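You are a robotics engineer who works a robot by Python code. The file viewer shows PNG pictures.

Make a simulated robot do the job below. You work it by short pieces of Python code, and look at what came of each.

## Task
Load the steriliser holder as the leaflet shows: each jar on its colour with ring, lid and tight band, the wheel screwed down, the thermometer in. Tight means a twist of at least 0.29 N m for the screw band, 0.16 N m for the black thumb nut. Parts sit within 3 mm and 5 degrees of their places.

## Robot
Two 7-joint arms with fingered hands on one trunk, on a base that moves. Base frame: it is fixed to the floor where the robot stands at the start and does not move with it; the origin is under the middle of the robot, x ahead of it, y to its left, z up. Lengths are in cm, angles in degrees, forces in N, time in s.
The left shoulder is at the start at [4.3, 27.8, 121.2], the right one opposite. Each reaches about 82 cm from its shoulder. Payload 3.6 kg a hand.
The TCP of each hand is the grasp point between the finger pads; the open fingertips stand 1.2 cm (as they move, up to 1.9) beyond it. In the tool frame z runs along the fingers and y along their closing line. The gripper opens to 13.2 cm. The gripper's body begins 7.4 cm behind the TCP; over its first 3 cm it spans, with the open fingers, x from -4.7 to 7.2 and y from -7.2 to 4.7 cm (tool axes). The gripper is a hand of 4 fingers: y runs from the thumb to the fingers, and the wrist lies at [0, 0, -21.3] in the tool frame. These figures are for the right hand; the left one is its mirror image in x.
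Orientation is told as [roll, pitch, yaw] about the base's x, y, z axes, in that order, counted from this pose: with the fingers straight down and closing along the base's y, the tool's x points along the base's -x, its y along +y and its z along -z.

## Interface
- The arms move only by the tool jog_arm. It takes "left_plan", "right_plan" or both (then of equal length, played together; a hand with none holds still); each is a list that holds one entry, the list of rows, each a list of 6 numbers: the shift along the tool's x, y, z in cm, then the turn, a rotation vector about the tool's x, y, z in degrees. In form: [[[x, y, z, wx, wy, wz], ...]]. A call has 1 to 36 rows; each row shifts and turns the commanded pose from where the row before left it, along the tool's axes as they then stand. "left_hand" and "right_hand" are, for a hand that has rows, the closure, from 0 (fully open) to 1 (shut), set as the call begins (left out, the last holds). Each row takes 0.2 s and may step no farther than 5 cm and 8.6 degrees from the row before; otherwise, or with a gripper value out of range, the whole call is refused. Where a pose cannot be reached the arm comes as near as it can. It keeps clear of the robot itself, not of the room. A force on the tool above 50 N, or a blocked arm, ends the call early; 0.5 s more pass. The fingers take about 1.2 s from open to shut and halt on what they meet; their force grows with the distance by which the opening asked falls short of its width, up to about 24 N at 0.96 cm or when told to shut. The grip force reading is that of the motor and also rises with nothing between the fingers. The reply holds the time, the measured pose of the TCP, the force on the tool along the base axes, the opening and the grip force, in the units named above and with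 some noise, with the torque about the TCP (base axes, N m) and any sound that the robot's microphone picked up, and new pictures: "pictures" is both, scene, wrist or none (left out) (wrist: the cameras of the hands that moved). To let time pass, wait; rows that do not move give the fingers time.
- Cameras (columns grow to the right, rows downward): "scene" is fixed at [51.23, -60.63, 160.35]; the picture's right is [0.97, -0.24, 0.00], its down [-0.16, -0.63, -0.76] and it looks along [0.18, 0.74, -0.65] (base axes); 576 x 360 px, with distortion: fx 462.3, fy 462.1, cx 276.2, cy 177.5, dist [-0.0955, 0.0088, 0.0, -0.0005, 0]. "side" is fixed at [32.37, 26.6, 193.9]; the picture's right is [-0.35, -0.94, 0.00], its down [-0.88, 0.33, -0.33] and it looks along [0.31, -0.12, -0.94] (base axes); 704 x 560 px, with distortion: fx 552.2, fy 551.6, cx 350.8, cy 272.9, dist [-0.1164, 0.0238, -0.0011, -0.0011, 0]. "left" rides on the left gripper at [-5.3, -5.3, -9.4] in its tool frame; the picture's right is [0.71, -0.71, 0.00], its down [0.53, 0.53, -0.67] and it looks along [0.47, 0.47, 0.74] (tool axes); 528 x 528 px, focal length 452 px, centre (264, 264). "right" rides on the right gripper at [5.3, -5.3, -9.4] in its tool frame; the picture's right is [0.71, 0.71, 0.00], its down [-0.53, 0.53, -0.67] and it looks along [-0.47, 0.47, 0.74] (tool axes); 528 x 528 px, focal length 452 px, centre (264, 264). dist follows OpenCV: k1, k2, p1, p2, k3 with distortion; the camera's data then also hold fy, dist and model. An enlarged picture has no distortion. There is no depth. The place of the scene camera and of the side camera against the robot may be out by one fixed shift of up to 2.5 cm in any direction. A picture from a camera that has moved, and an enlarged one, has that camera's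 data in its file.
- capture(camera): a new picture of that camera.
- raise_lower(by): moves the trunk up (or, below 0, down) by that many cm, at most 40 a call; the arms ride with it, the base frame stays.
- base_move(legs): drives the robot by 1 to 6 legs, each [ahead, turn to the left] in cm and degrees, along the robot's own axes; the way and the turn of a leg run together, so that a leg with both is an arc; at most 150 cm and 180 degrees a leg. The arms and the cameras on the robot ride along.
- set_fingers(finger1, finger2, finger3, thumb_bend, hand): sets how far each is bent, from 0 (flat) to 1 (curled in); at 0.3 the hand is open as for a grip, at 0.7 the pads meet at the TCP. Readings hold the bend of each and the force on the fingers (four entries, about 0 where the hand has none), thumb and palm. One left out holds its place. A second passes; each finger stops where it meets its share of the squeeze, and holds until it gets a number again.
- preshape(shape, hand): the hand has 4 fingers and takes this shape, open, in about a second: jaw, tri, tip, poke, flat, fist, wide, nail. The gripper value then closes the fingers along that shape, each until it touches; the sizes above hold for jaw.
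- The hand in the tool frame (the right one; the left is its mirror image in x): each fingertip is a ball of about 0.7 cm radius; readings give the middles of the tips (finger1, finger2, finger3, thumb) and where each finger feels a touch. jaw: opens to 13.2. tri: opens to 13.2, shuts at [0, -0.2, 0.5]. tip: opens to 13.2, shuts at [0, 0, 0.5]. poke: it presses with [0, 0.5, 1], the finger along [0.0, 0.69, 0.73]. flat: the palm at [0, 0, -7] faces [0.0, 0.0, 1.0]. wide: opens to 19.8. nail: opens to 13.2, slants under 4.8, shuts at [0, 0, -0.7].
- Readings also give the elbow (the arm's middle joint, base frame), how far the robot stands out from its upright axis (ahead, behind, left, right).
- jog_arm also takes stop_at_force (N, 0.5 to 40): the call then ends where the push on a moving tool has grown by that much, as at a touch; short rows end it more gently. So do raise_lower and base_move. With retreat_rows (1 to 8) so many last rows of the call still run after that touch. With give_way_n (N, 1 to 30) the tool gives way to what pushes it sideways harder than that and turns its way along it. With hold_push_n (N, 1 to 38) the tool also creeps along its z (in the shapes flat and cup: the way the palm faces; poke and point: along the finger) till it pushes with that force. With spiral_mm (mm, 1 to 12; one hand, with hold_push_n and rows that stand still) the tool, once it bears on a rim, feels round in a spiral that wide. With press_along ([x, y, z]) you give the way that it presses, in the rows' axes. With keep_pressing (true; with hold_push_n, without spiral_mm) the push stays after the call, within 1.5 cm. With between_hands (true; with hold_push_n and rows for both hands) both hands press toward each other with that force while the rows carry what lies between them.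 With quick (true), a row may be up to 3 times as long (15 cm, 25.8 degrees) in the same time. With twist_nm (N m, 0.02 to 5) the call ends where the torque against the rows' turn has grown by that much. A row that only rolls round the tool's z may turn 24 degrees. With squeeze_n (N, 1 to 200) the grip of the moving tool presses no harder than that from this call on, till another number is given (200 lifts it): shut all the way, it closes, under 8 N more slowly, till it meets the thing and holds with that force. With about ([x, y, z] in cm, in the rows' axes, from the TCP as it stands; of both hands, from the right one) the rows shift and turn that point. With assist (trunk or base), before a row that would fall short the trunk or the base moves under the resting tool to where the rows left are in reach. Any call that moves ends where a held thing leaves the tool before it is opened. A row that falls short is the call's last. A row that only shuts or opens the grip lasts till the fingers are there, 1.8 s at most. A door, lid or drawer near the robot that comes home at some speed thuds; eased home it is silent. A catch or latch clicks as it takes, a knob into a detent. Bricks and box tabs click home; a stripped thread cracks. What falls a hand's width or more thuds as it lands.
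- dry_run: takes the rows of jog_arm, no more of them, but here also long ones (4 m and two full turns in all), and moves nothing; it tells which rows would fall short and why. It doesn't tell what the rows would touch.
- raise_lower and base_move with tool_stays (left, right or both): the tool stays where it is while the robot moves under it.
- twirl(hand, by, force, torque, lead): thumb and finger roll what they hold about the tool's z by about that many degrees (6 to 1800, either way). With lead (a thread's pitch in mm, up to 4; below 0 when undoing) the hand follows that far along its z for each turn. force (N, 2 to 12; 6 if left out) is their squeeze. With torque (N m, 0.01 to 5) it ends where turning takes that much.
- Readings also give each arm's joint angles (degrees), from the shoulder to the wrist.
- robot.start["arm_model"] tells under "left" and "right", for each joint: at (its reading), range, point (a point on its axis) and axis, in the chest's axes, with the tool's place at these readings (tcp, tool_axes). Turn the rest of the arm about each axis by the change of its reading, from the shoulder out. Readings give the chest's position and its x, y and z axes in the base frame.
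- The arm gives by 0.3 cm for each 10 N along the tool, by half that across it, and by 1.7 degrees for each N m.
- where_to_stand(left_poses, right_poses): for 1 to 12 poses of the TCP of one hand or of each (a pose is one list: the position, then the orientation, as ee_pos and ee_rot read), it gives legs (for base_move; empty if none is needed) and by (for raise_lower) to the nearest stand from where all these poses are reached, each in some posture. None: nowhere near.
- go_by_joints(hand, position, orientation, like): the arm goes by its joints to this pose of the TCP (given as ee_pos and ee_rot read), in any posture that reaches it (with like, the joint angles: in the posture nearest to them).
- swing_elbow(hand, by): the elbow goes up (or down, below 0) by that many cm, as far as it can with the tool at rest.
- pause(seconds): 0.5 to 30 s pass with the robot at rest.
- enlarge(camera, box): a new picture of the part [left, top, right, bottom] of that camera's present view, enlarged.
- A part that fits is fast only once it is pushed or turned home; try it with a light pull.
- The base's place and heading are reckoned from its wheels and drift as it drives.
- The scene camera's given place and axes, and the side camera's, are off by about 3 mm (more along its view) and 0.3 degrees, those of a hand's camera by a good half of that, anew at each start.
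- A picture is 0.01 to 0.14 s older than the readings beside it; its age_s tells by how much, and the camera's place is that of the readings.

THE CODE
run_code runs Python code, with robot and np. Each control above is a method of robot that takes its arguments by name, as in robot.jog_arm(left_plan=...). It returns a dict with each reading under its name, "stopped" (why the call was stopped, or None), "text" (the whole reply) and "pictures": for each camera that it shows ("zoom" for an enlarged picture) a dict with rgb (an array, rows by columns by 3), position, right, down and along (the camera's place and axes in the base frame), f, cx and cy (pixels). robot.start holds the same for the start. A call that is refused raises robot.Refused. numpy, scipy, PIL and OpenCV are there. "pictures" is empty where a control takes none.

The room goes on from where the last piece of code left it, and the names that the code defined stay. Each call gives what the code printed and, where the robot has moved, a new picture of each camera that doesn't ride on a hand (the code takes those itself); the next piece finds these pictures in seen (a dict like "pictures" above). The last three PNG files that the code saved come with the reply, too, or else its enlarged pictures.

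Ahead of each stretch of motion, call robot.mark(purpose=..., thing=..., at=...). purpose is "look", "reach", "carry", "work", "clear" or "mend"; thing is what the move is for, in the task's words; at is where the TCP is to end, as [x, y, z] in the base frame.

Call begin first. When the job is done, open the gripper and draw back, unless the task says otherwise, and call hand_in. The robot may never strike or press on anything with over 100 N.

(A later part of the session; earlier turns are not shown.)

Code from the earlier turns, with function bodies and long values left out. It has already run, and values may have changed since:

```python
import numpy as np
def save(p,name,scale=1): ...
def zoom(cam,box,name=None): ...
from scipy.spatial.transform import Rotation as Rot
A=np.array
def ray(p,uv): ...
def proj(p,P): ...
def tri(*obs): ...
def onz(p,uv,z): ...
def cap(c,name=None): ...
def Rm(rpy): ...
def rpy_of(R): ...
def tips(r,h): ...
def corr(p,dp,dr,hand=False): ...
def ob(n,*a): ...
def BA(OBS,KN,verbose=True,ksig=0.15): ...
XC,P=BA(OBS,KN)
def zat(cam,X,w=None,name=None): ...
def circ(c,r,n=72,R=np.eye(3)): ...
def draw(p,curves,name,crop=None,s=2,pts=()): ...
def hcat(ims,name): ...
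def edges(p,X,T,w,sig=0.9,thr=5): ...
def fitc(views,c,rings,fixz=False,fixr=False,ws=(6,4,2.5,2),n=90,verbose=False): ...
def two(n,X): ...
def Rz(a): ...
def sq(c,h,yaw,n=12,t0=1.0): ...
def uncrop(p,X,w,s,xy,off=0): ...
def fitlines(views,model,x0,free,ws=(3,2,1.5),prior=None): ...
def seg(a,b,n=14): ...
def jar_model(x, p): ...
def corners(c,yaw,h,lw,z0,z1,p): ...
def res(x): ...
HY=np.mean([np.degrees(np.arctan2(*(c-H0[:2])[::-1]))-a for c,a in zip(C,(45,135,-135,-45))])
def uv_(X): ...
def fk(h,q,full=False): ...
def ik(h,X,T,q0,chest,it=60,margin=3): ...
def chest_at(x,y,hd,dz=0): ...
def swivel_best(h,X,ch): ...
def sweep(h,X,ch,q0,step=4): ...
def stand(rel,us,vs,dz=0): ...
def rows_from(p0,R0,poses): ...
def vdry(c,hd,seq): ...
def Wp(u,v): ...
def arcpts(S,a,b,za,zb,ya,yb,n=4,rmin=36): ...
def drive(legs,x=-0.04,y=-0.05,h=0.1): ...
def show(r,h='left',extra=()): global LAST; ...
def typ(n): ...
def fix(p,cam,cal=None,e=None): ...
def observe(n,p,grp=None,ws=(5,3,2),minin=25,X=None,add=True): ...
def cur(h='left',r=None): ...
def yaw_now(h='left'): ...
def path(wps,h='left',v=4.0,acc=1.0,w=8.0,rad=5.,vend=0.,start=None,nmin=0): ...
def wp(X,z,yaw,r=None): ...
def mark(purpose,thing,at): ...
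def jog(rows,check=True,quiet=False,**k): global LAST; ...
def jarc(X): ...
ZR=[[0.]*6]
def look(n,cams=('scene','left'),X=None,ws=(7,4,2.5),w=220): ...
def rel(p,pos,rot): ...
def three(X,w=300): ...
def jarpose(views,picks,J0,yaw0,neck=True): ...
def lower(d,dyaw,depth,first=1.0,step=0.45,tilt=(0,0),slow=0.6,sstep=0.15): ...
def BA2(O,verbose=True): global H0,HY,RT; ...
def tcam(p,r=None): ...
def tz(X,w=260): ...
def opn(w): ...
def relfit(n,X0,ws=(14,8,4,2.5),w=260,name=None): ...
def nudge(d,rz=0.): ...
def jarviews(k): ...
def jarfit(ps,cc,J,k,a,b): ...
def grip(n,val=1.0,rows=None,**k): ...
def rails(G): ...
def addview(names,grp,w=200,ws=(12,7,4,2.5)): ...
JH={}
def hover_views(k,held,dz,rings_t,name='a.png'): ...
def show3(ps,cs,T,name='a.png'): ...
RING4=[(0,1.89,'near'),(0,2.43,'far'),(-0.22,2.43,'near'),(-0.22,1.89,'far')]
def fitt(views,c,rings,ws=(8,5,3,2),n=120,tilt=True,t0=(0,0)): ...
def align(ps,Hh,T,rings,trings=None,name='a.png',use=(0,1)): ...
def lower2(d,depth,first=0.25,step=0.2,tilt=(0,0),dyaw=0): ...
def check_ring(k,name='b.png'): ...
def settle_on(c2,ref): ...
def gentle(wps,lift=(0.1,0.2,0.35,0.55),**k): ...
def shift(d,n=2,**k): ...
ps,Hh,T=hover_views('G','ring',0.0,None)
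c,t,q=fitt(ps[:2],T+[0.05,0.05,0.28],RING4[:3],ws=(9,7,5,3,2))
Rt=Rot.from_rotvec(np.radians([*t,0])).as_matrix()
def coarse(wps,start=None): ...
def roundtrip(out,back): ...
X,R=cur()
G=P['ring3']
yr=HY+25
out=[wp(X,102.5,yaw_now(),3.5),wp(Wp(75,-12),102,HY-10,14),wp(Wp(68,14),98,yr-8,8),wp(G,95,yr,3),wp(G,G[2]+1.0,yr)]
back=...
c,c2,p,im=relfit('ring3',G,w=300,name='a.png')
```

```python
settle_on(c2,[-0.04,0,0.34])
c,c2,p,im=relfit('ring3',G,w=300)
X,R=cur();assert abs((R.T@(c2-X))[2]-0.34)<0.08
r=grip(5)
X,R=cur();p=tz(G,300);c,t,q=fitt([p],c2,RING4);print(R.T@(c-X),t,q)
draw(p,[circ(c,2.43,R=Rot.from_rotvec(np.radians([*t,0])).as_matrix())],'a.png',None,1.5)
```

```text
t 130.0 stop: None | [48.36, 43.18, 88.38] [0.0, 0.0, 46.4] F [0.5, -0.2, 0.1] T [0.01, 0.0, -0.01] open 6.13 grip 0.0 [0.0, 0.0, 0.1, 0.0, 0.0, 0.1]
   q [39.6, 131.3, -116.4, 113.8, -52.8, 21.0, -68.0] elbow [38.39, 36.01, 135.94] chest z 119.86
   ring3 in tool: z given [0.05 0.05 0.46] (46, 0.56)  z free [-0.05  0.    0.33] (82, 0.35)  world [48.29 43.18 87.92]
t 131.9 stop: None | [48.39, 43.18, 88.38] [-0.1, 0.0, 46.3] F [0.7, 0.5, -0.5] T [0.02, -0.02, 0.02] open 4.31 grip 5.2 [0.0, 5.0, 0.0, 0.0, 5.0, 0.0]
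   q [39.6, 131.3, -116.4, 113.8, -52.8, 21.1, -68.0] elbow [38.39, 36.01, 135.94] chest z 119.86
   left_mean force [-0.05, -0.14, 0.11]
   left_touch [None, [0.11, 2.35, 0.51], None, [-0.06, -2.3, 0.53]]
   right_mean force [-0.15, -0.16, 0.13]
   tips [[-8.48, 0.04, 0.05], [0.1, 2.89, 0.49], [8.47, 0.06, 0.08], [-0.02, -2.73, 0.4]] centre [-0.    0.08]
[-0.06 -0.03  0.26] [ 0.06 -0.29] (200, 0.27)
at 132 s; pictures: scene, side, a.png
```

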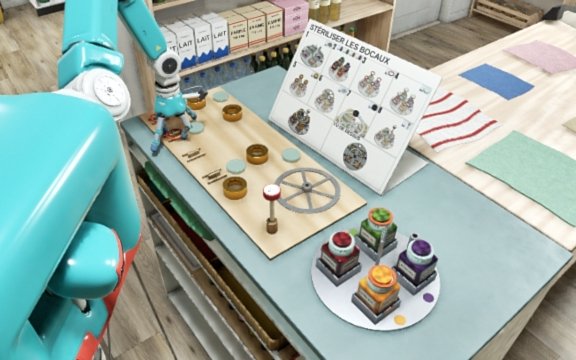

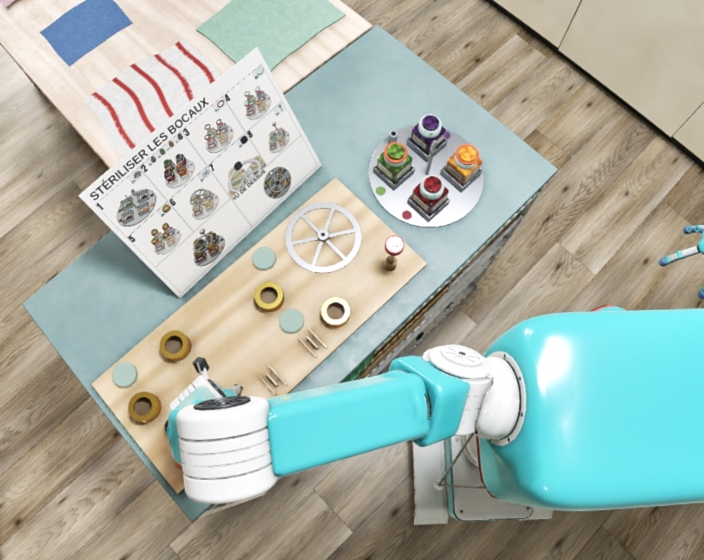

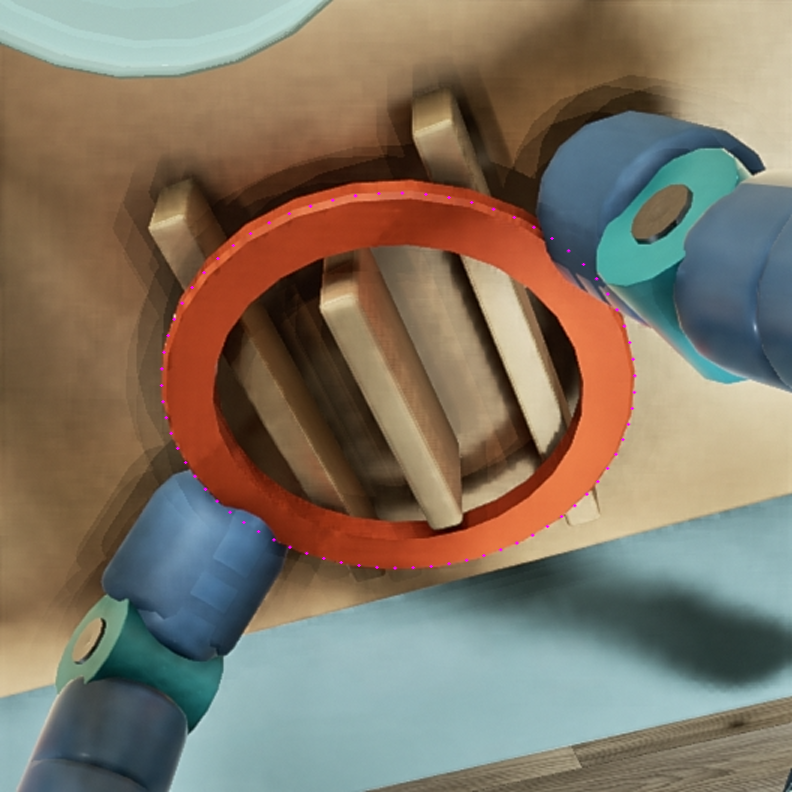

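```python
def fit36(wps,n=36,pre=0,lift=None,**k):
    v,acc=k.pop('v',3.4),k.pop('acc',0.6)
    while True:
        rows=gentle(wps,v=v,acc=acc,**({'lift':lift} if lift else {}),**k) if lift!=() else path(wps,v=v,acc=acc,**k)
        if len(rows)+pre<=n: print('rows',len(rows),'v',round(v,2),'acc',round(acc,2));return ZR*pre+rows
        v=min(4.85,v*1.05);acc*=1.06
X,R=cur()
back=[wp(X,93,yaw_now(),3),wp(Wp(72,6),99.5,yr+10,14),wp(Wp(77,-22),103,HY+45,14),wp(JH['P'],103,HY+60,4),wp(JH['P'],96.7,HY+60)]
mark('carry','third ring',JH['P']+[0,0,.55])
r=jog(fit36(back,lift=(0.12,0.28,0.5)))
assert r['stopped'] is None
ps,Hh,T=hover_views('P','ring',0.3,None)
d1,d2,t=align(ps,Hh,T,RING4)
```

```text
rows 35 v 3.4 acc 0.6
t 139.4 stop: None | [89.91, -15.51, 96.25] [-0.1, -0.1, 82.3] F [-0.4, 0.2, 0.4] T [0.0, 0.0, 0.03] open 4.31 grip 5.2 [0.2, 4.6, 0.0, 0.1, 4.7, 0.0]
   q [78.2, 28.8, -57.1, 39.9, -105.7, 91.8, 36.5] elbow [67.39, 2.78, 117.9] chest z 119.86
   left_touch [None, [-0.03, 2.36, 0.46], None, [-0.01, -2.3, 0.49]]
held (fixed cams) [ 89.97 -15.34  95.66] tilt [0.17 0.38] (217, 0.3) -> corr [-0.46 -0.25 -0.82]
hand cam corr [-0.18 -0.12 -0.82] (31, 1.17) (56, 0.89)
at 139 s; pictures: scene, side, a.png
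```

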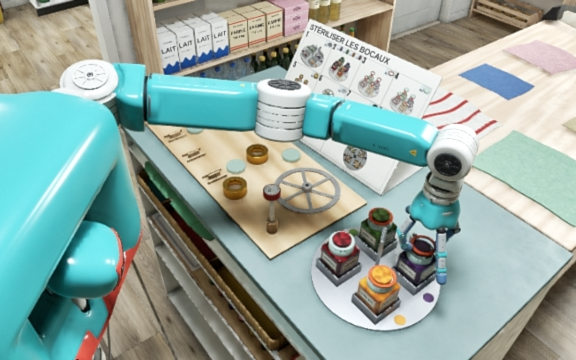

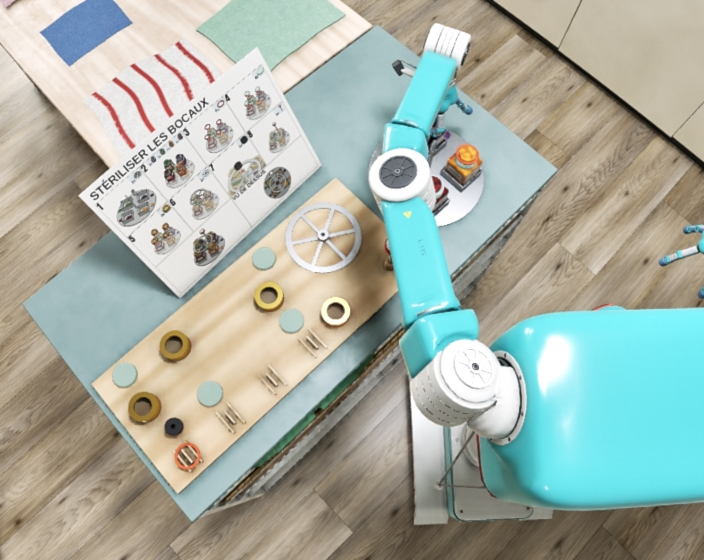

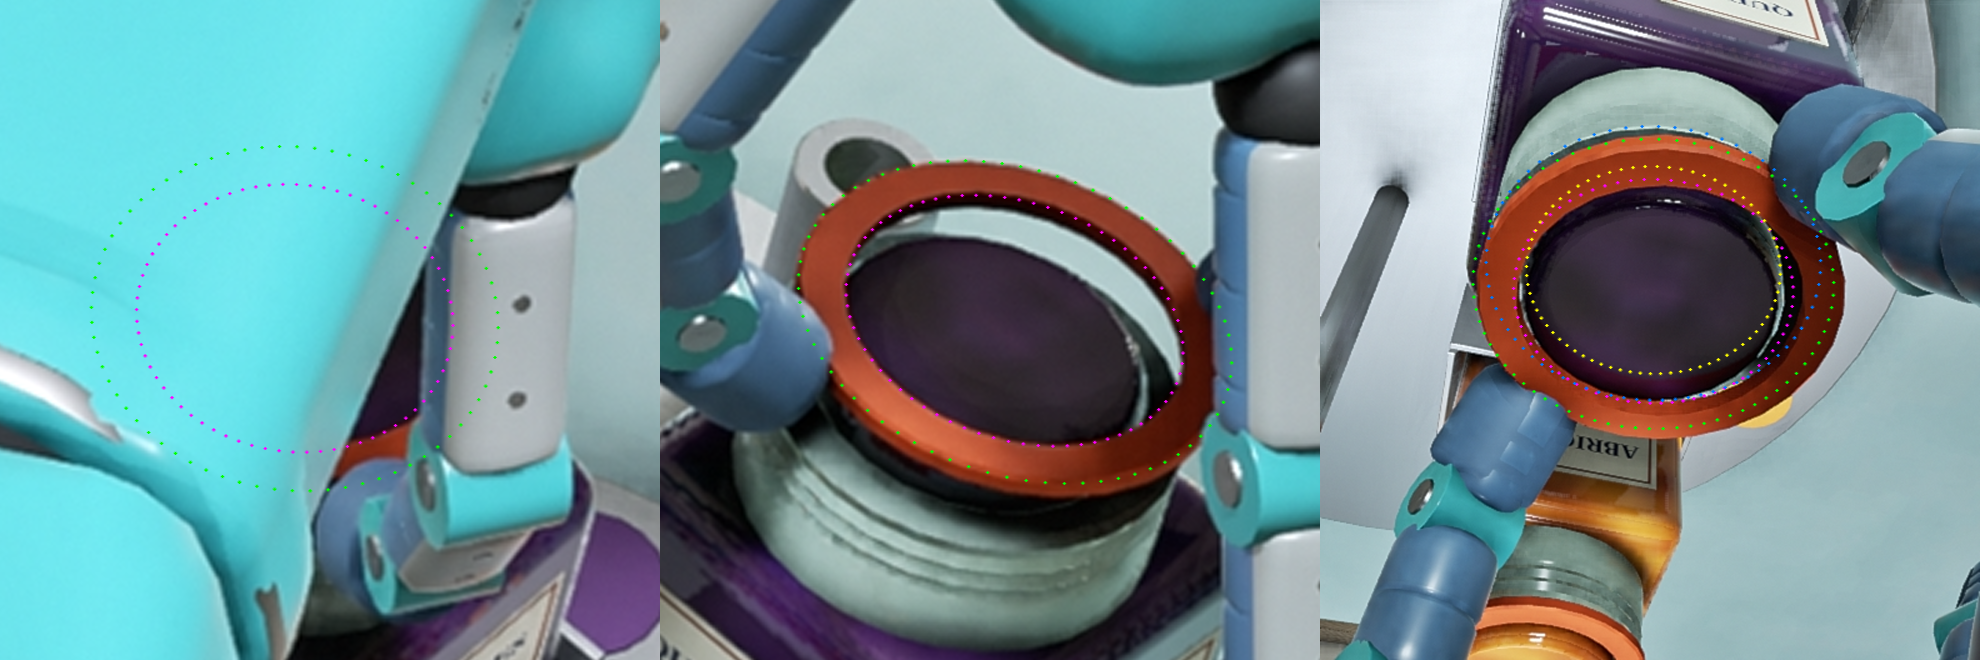

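```python
JARF=[(0,2.39,'near'),(-1.88,2.39,'near'),(0.75,1.71,'far'),(0,1.82,'near')]
def regist(p,T,rings,ws=(12,7,4,2.5)):
    g,_,q=fitc([p],T,rings,fixz=True,fixr=True,ws=ws);p2=dict(p);p2['position']=p['position']+(T-g);print('   registered by',T-g,q);return p2
def align2(ps,Hh,T,rings,trings=JARF,side=False,name='a.png',t0=(0,0),ws=(12,8,5,3,2)):
    h=regist(ps[2],T,trings);Hh=Hh+(h['position']-ps[2]['position'])
    c,t,q=fitt([h],Hh,rings,t0=t0,ws=ws);X,R=cur();print('   hand only',T-c,t,q)
    c,t,q=fitt(([ps[0]] if side else [])+[ps[1],h],c,rings,t0=t0,ws=ws[1:]);print('held',c,'tilt',t,q,'-> corr',T-c)
    Rt=Rot.from_rotvec(np.radians([*t,0])).as_matrix()
    cs=[circ(c+Rt@[0,0,k[0]],k[1],R=Rt) for k in rings[:2]]+[circ(T+[0,0,k[0]],k[1],40) for k in trings[:3]]
    hcat([draw(ps[0],cs,None,(T+[0,0,1],110),3),draw(ps[1],cs,None,(T+[0,0,1],120),2.75),draw(h,cs,None,None,1.25)],name)
    return T-c,t
d,t=align2(ps,Hh,T,RING4)
```

```text
registered by [-0.08 -0.07  0.  ] (65, 0.72)
   hand only [-0.35 -0.09 -1.1 ] [ 0.23 -0.25] (190, 0.32)
held [ 89.83 -15.52  95.89] tilt [-0.14  0.16] (375, 0.48) -> corr [-0.32 -0.07 -1.06]
at 139 s; pictures: a.png
```

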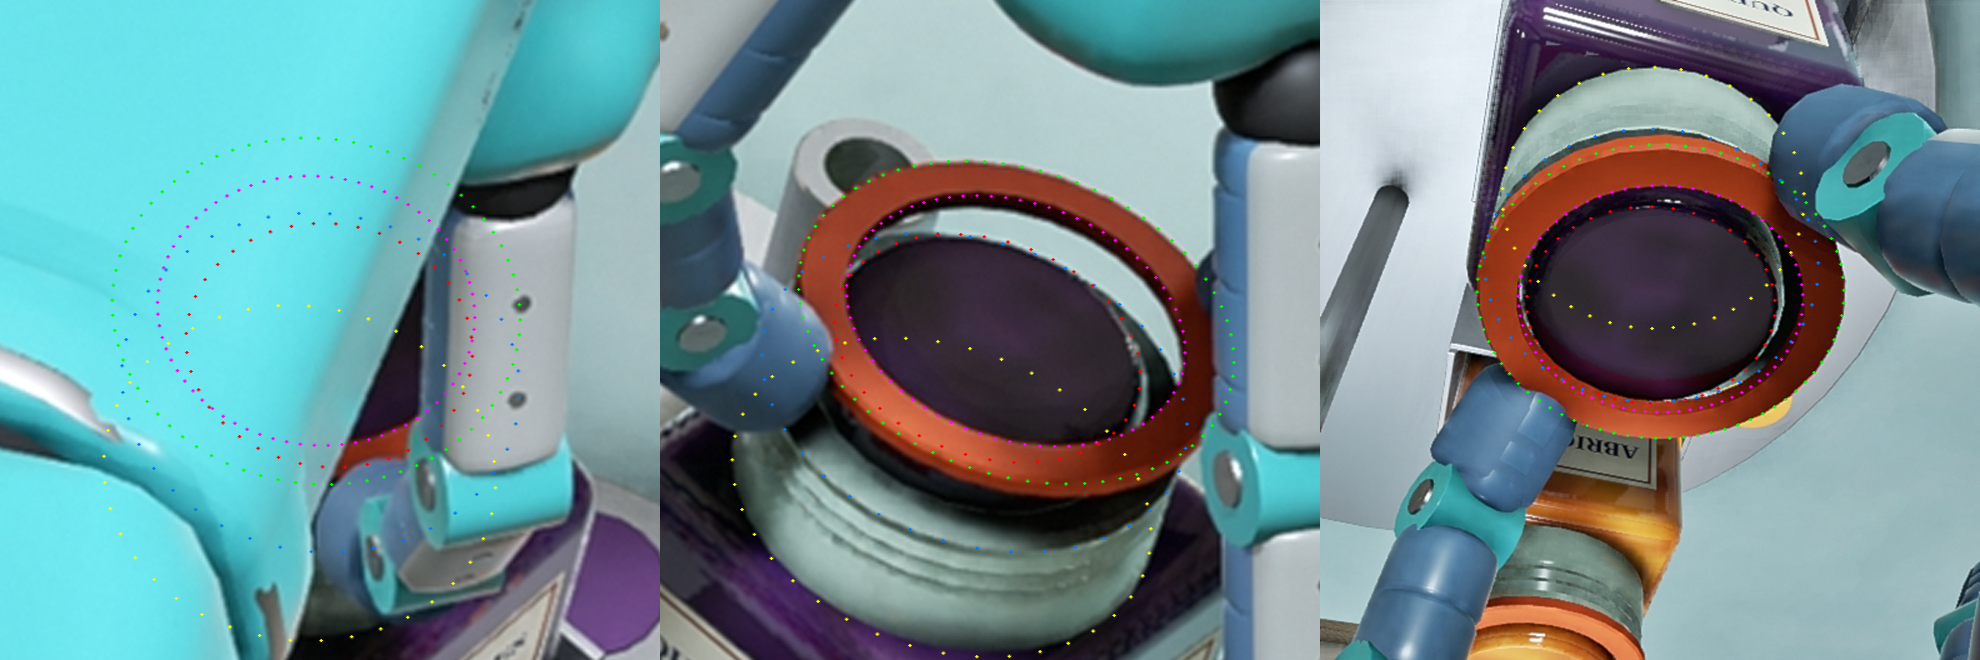

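```python
r=shift([d[0],d[1],0.03])
ps,Hh,T=hover_views('P','ring',0.3,None)
d,t=align2(ps,Hh,T,RING4)
```

```text
t 140.3 stop: None | [89.54, -15.61, 96.43] [-0.1, -0.1, 82.3] F [0.8, 1.2, -1.3] T [0.01, -0.01, 0.02] open 4.31 grip 4.9 [0.1, 4.8, 0.1, 0.0, 4.7, 0.0]
   q [77.7, 29.4, -57.0, 41.8, -105.6, 92.2, 37.6] elbow [67.88, 2.85, 117.59] chest z 119.86
   left_touch [None, [0.0, 2.41, 0.55], None, [-0.04, -2.35, 0.51]]
   registered by [0.02 0.09 0.  ] (104, 0.49)
   hand only [-0.08 -0.15 -1.3 ] [ 0.29 -0.3 ] (197, 0.32)
held [ 89.5  -15.51  95.99] tilt [-0.44  0.67] (329, 0.48) -> corr [ 0.   -0.09 -1.15]
at 140 s; pictures: scene, side, a.png
```

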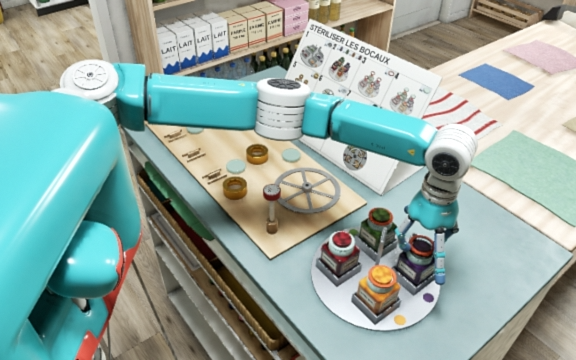

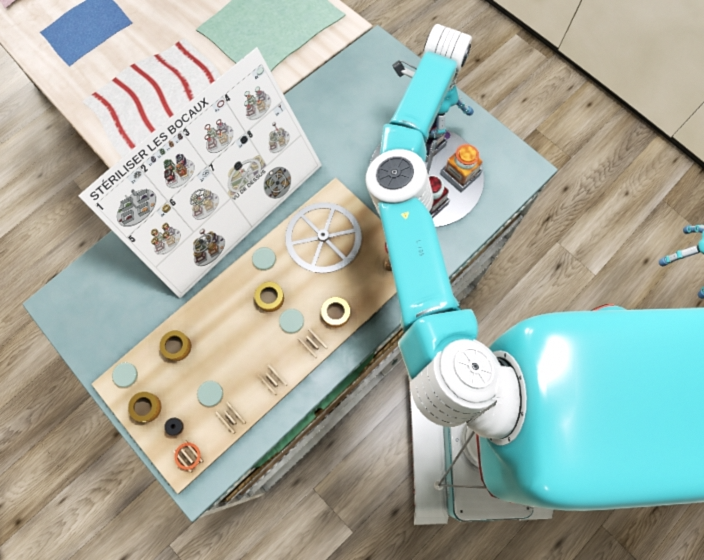

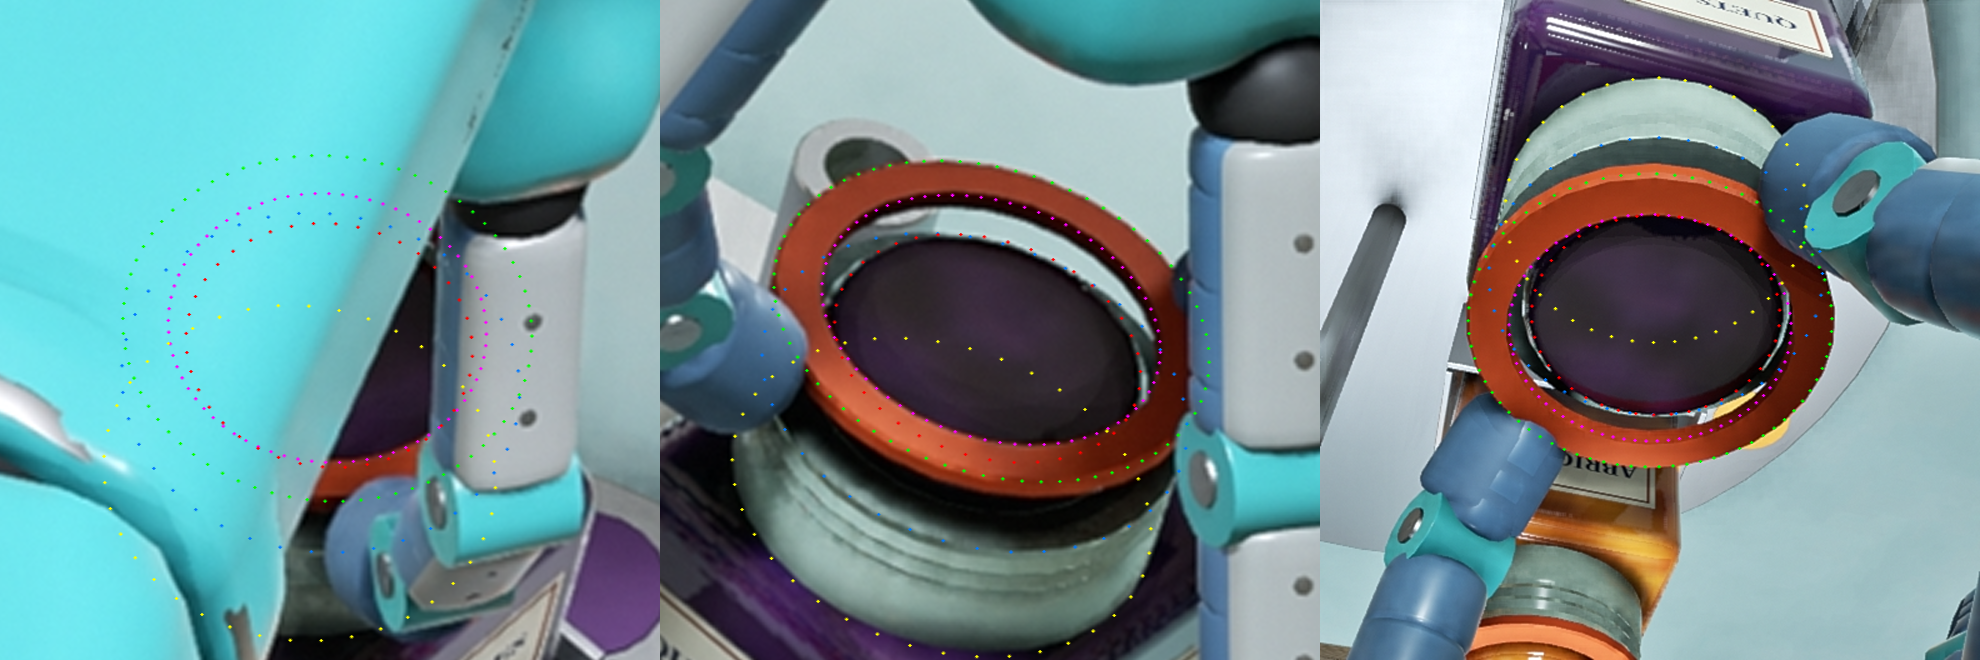

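```python
r=jog(lower2([0,-0.08],0.85,first=0.12),stop_at_force=3)
ps,Hh,T=hover_views('P','ring',0.3,None)
d,t=align2(ps,Hh,T,RING4[:3],trings=[(-1.88,2.39,'near'),(0.75,1.71,None)])
```

```text
t 141.9 stop: None | [89.64, -15.59, 95.64] [0.0, -0.1, 82.1] F [-0.4, -0.5, 0.4] T [0.03, -0.04, 0.01] open 4.31 grip 4.8 [0.0, 4.6, 0.0, 0.0, 5.2, 0.0]
   q [77.1, 29.2, -57.3, 41.5, -105.8, 91.4, 37.5] elbow [67.14, 2.97, 116.94] chest z 119.86
   left_touch [None, [-0.02, 2.41, 0.56], None, [0.04, -2.29, 0.53]]
   registered by [-0.04  0.02  0.  ] (60, 0.81)
   hand only [-0.13 -0.1  -0.51] [0.39 0.28] (146, 0.29)
held [ 89.64 -15.5   95.34] tilt [0.2  0.18] (190, 0.46) -> corr [-0.13 -0.1  -0.5 ]
at 142 s; pictures: scene, side, a.png
```

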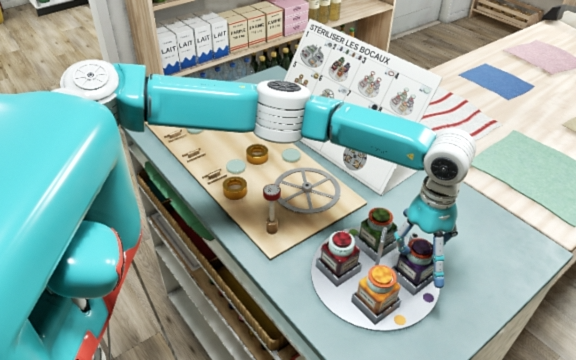

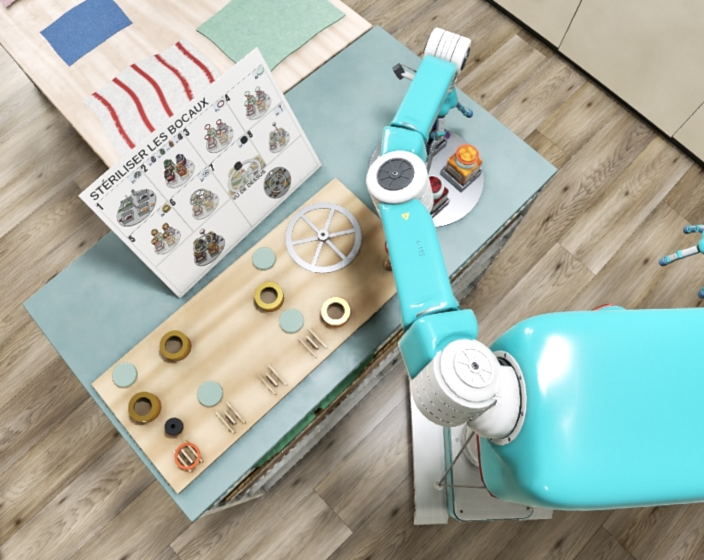

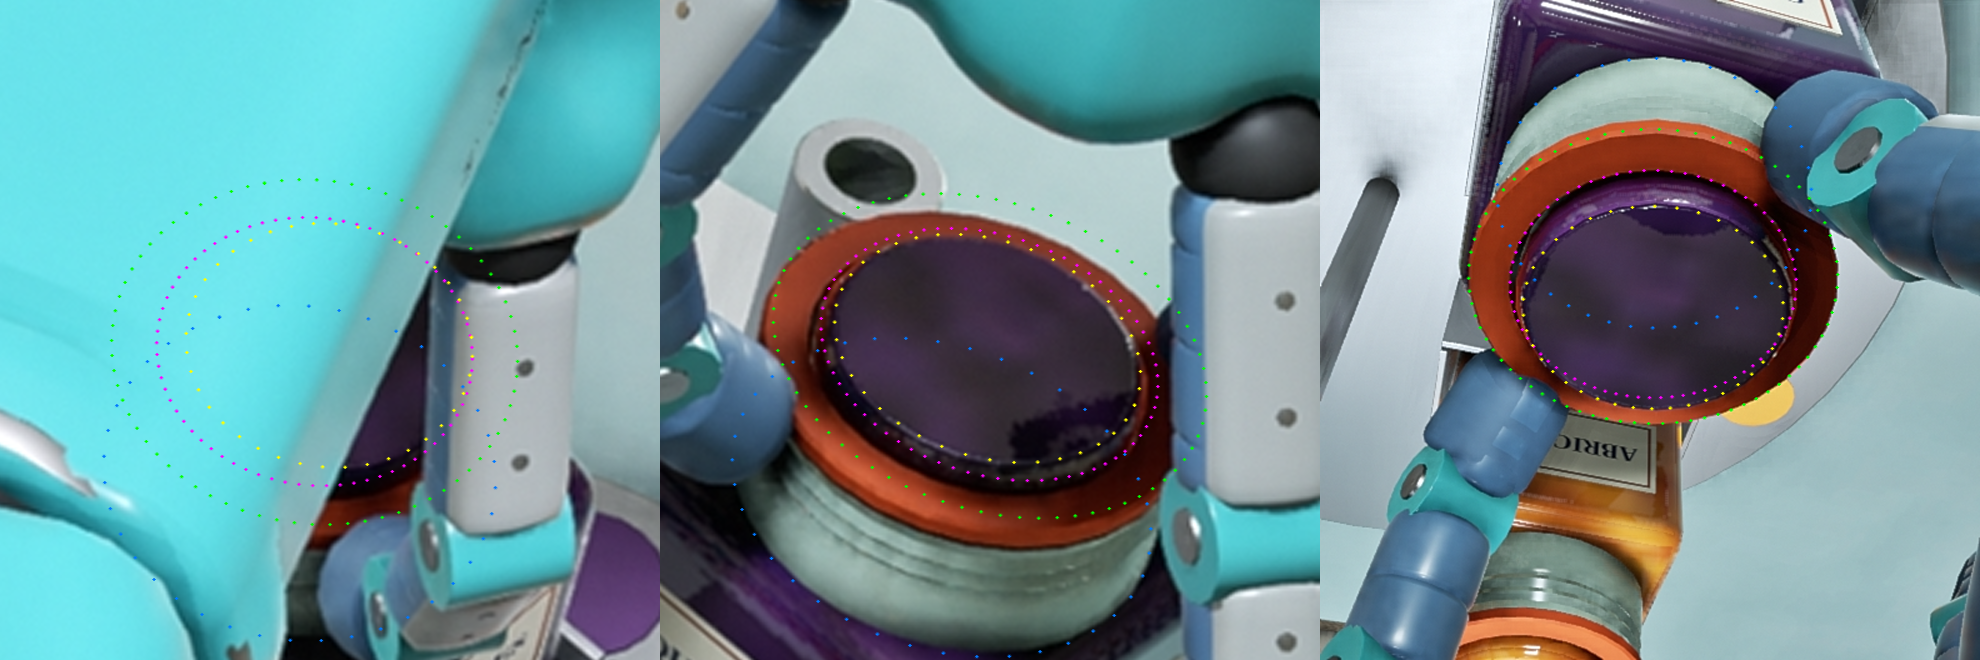

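```python
X,R=cur();G=P['ring4'];yr=HY+25
out=[wp(X,102.5,yaw_now(),3.5),wp(Wp(77,-15),102.5,HY+50,16),wp(Wp(70,18),98,yr+5,12),wp(G,95,yr,3),wp(G,G[2]+1.2,yr)]
back=[wp(G,93.5,yr,3),wp(Wp(71,16),99,yr+5,12),wp(Wp(73,-14),102.5,HY+45,14),wp(JH['R'],102.5,HY+60,4),wp(JH['R'],97,HY+60)]
assert roundtrip(out,back)
mark('reach','fourth ring',G+[0,0,.36])
r=jog(fit36(out,pre=2,lift=(),v=4,acc=1.0),left_hand=0.53)
check_ring('P')
c,c2,p,im=relfit('ring4',G,w=300,name='a.png')
```

```text
8 7 every row is in reach
rows 30 v 4 acc 1.0
t 149.6 stop: None | [44.34, 52.89, 89.41] [-0.2, 0.1, 47.2] F [0.0, 0.5, 0.0] T [0.01, 0.0, -0.02] open 6.07 grip 0.0 [0.1, 0.0, 0.0, 0.0, 0.0, 0.0]
   q [56.6, 131.8, -137.3, 92.0, -29.7, 32.5, -100.6] elbow [35.87, 37.7, 133.9] chest z 119.89
ring on P [-0.03  0.06  0.28] tilt [0.09 0.3 ] (308, 0.23)
   ring4 in tool: z given [-0.12 -0.06  1.49] (65, 0.5)  z free [-0.16 -0.09  1.42] (83, 0.36)  world [44.47 52.93 87.92]
at 150 s; pictures: scene, side, b.png, a.png
```

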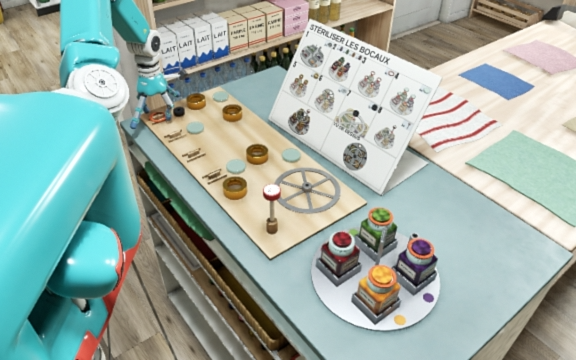

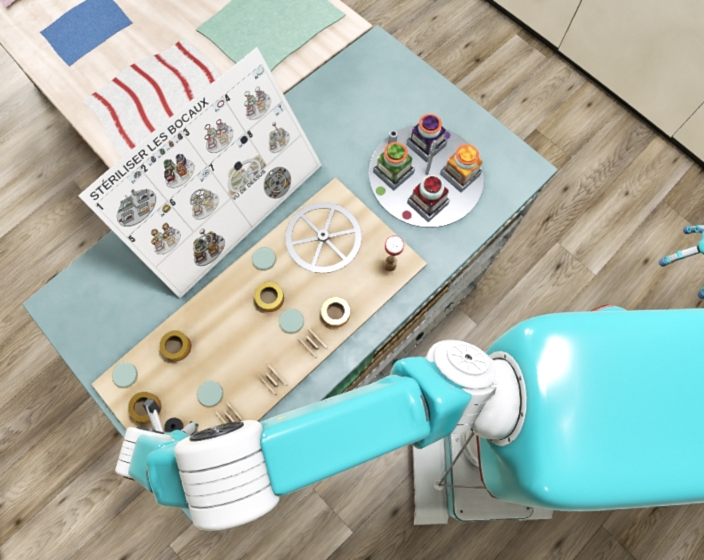

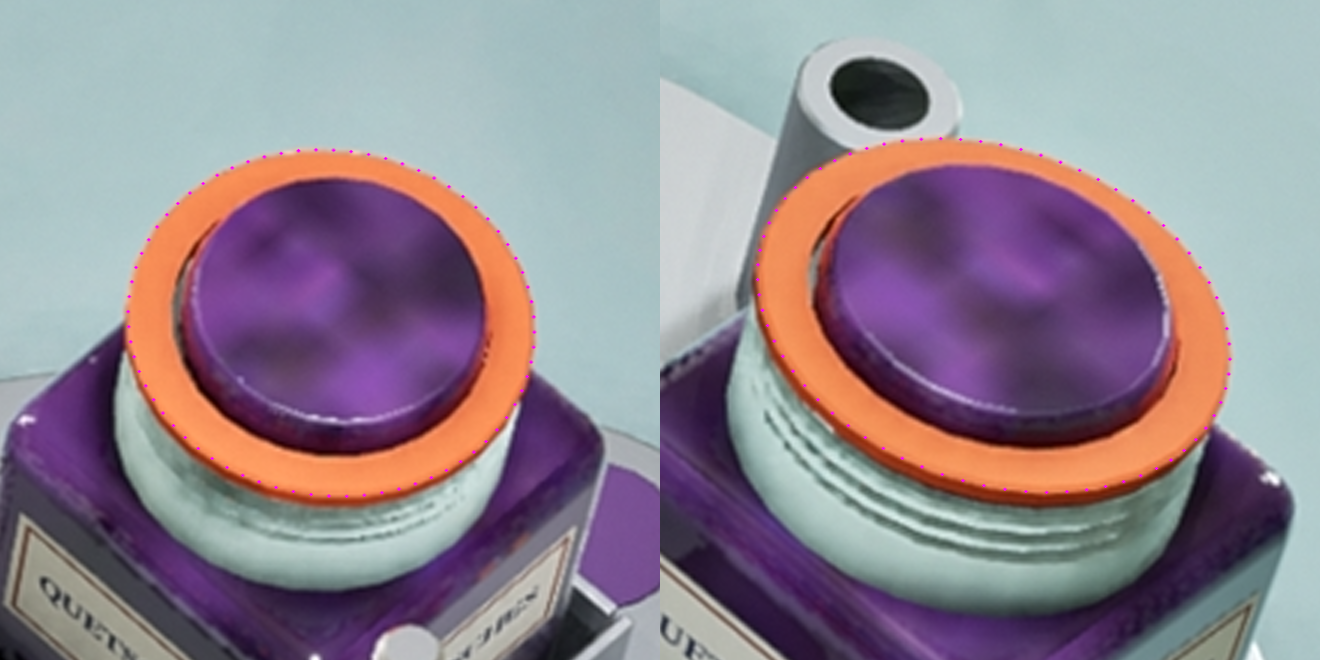

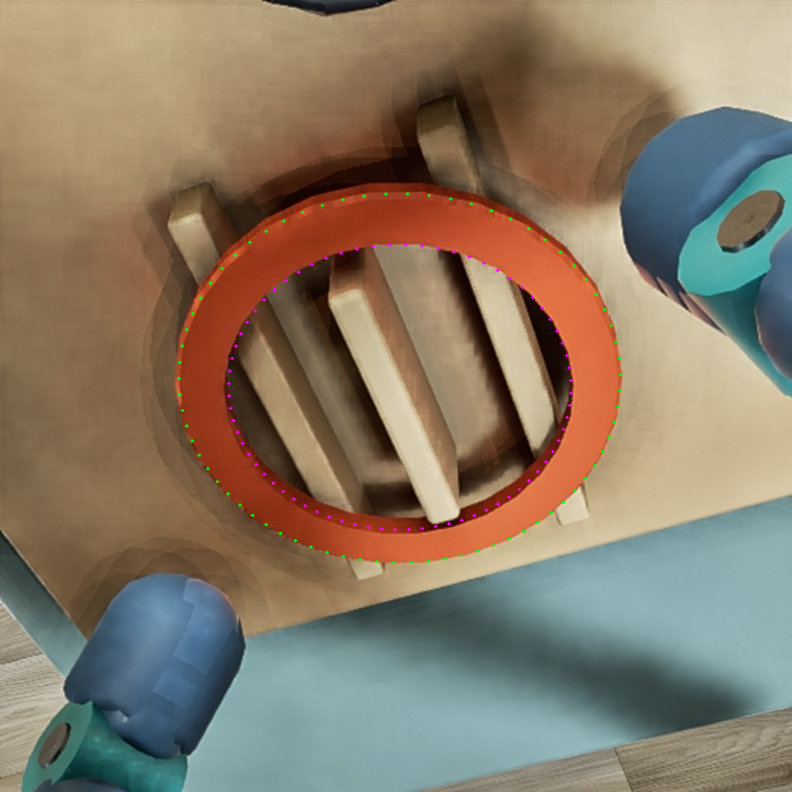

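```python
settle_on(c2,[-0.04,0,0.34])
c,c2,p,im=relfit('ring4',G,w=300)
X,R=cur();assert abs((R.T@(c2-X))[2]-0.34)<0.07
r=grip(5)
X,R=cur();p=tz(G,300);c,t,q=fitt([p],c2,RING4);print(R.T@(c-X),t,q)
assert abs(t).max()<2
back[0]=wp(X,93.5,yaw_now(),3)
mark('carry','fourth ring',JH['R']+[0,0,.55])
r=jog(fit36(back,lift=(0.12,0.28,0.5)))
assert r['stopped'] is None
ps,Hh,T=hover_views('R','ring',0.3,None)
d1,d2,t=align(ps,Hh,T,RING4)
```

```text
t 150.7 stop: None | [44.44, 53.05, 88.31] [-0.1, 0.2, 47.2] F [-0.6, 0.0, 0.1] T [0.02, 0.0, -0.01] open 6.08 grip 0.1 [0.0, 0.4, 0.0, 0.0, 0.0, 0.1]
   q [59.2, 130.0, -140.8, 90.9, -28.1, 31.2, -101.6] elbow [36.6, 37.77, 132.91] chest z 119.89
   left_touch [None, [-0.21, 3.85, 1.23], None, None]
   ring4 in tool: z given [0.1  0.03 0.39] (39, 0.68)  z free [-0.02 -0.02  0.24] (85, 0.3)  world [44.35 53.   87.92]
Traceback (most recent call last):
  File "code68", line 4, in <module>
    X,R=cur();assert abs((R.T@(c2-X))[2]-0.34)<0.07
                     ^^^^^^^^^^^^^^^^^^^^^^^^^^^^^^
AssertionError
at 151 s; pictures: scene, side, 449_zoom.png
```

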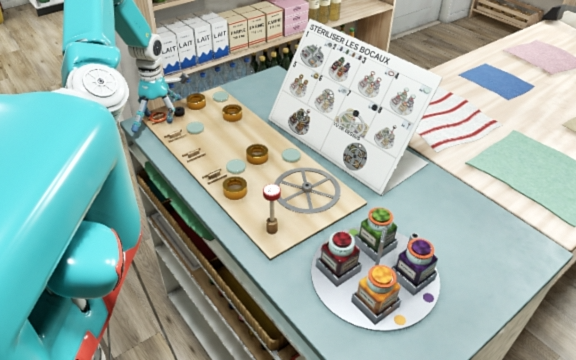

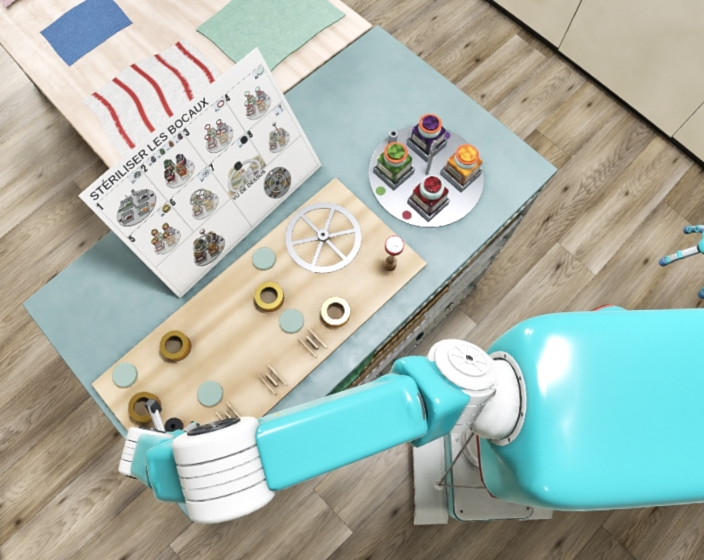

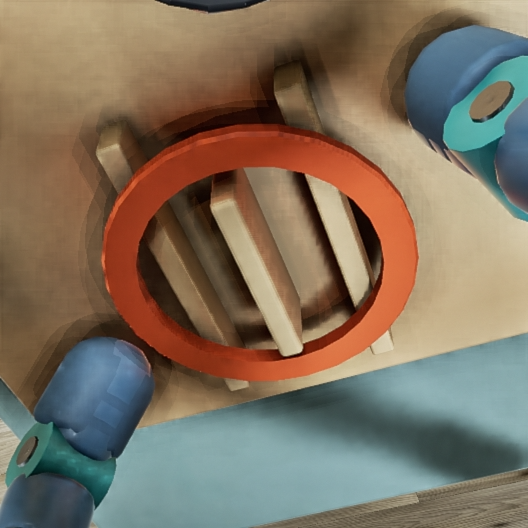

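```python
nudge([0,0,-0.1])
c,c2,p,im=relfit('ring4',G,w=300)
X,R=cur();assert abs((R.T@(c2-X))[2]-0.34)<0.06
r=grip(5)
X,R=cur();p=tz(G,300);c,t,q=fitt([p],c2,RING4);print(R.T@(c-X),t,q)
assert abs(t).max()<2
back[0]=wp(X,93.5,yaw_now(),3)
mark('carry','fourth ring',JH['R']+[0,0,.55])
r=jog(fit36(back,lift=(0.12,0.28,0.5)))
assert r['stopped'] is None
ps,Hh,T=hover_views('R','ring',0.3,None)
d1,d2,t=align(ps,Hh,T,RING4)
```

```text
t 151.2 stop: None | [44.48, 53.03, 88.35] [-0.1, 0.2, 47.2] F [-0.6, 0.5, -0.3] T [0.01, 0.0, 0.02] open 6.08 grip 0.1 [0.0, 0.0, 0.0, 0.1, 0.0, 0.0]
   q [59.0, 130.0, -140.5, 91.0, -28.2, 31.3, -101.6] elbow [36.91, 37.93, 132.76] chest z 119.89
   ring4 in tool: z given [0.12 0.05 0.43] (42, 0.44)  z free [-0.02 -0.02  0.25] (81, 0.34)  world [44.36 52.97 87.92]
Traceback (most recent call last):
  File "code69", line 4, in <module>
    X,R=cur();assert abs((R.T@(c2-X))[2]-0.34)<0.06
                     ^^^^^^^^^^^^^^^^^^^^^^^^^^^^^^
AssertionError
at 151 s; pictures: scene, side, 453_zoom.png
```

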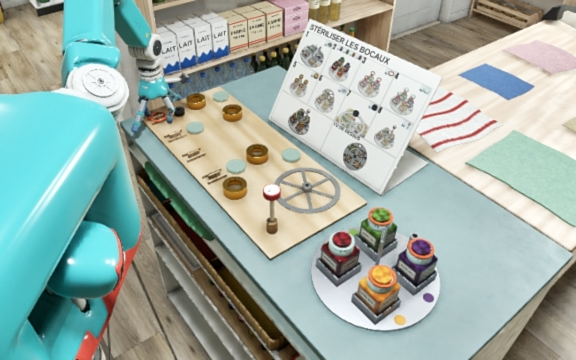

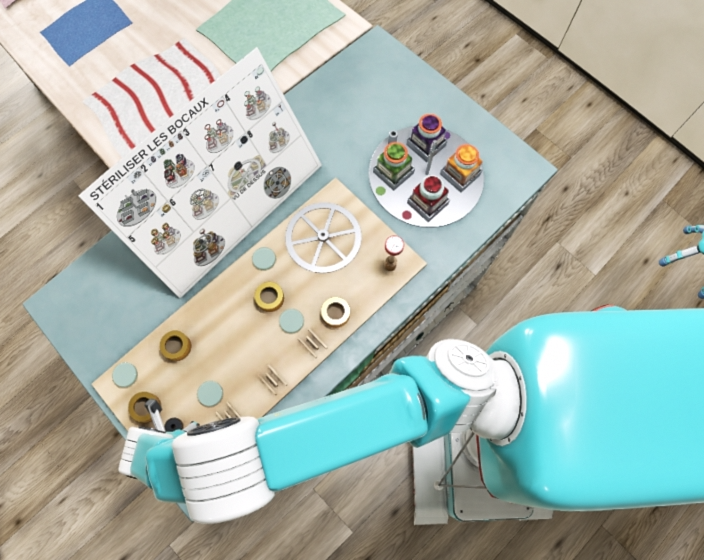

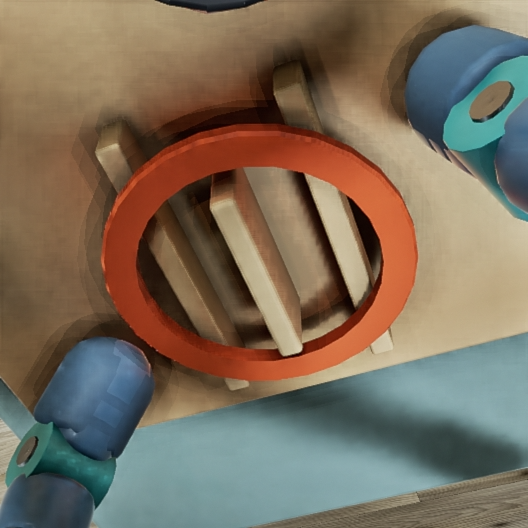

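```python
nudge([0,0,-0.09])
c,c2,p,im=relfit('ring4',G,w=300)
X,R=cur();assert 0.28<(R.T@(c2-X))[2]<0.41
r=grip(5)
X,R=cur();p=tz(G,300);c,t,q=fitt([p],c2,RING4);print(R.T@(c-X),t,q)
assert abs(t).max()<2
back[0]=wp(X,93.5,yaw_now(),3)
mark('carry','fourth ring',JH['R']+[0,0,.55])
r=jog(fit36(back,lift=(0.12,0.28,0.5)))
assert r['stopped'] is None
ps,Hh,T=hover_views('R','ring',0.3,None)
d1,d2,t=align(ps,Hh,T,RING4)
```

```text
t 151.6 stop: None | [44.54, 52.9, 88.2] [-0.2, 0.2, 47.2] F [-0.2, -0.1, 0.6] T [0.0, 0.0, -0.02] open 6.08 grip 0.1 [0.0, 0.1, 0.0, 0.1, 0.0, 0.1]
   q [58.9, 130.1, -140.3, 91.0, -28.3, 31.3, -101.5] elbow [36.68, 38.03, 133.02] chest z 119.89
   ring4 in tool: z given [-0.02  0.    0.28] (81, 0.49)  z free [-0.01  0.01  0.3 ] (83, 0.3)  world [44.55 52.92 87.92]
t 153.3 stop: None | [44.43, 52.95, 88.32] [-0.2, 0.2, 47.2] F [0.0, 0.1, 0.7] T [-0.01, -0.01, 0.0] open 4.46 grip 5.3 [0.0, 5.0, 0.1, 0.0, 5.0, 0.0]
   q [58.9, 130.2, -140.3, 91.1, -28.3, 31.4, -101.5] elbow [36.68, 38.03, 133.02] chest z 119.89
   left_mean force [-0.05, 0.03, 0.08]
   left_touch [None, [0.17, 2.56, 0.48], None, [-0.06, -2.29, 0.47]]
   right_mean force [-0.09, 0.06, 0.1]
   tips [[-8.41, -0.01, -0.02], [0.02, 2.93, 0.47], [8.47, -0.01, -0.02], [-0.02, -2.84, 0.49]] centre [0.03 0.05]
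[-0.07  0.01  0.27] [-0.22 -0.42] (202, 0.25)
rows 34 v 3.4 acc 0.6
t 160.4 stop: None | [75.69, -10.09, 96.61] [0.1, -0.4, 81.4] F [0.1, 0.4, 0.3] T [0.04, 0.0, 0.01] open 4.37 grip 5.0 [0.0, 4.8, 0.1, 0.0, 4.7, 0.1]
   q [63.3, 51.7, -54.6, 98.9, -100.5, 97.0, 68.1] elbow [66.08, 17.23, 115.29] chest z 119.96
   left_touch [None, [0.02, 2.57, 0.54], None, [-0.01, -2.31, 0.45]]
held (fixed cams) [ 75.56 -10.08  96.18] tilt [0.46 1.08] (269, 0.28) -> corr [ 0.37  0.26 -1.32]
hand cam corr [ 0.41  0.27 -1.32] (97, 0.58) (105, 0.48)
at 160 s; pictures: scene, side, a.png
```

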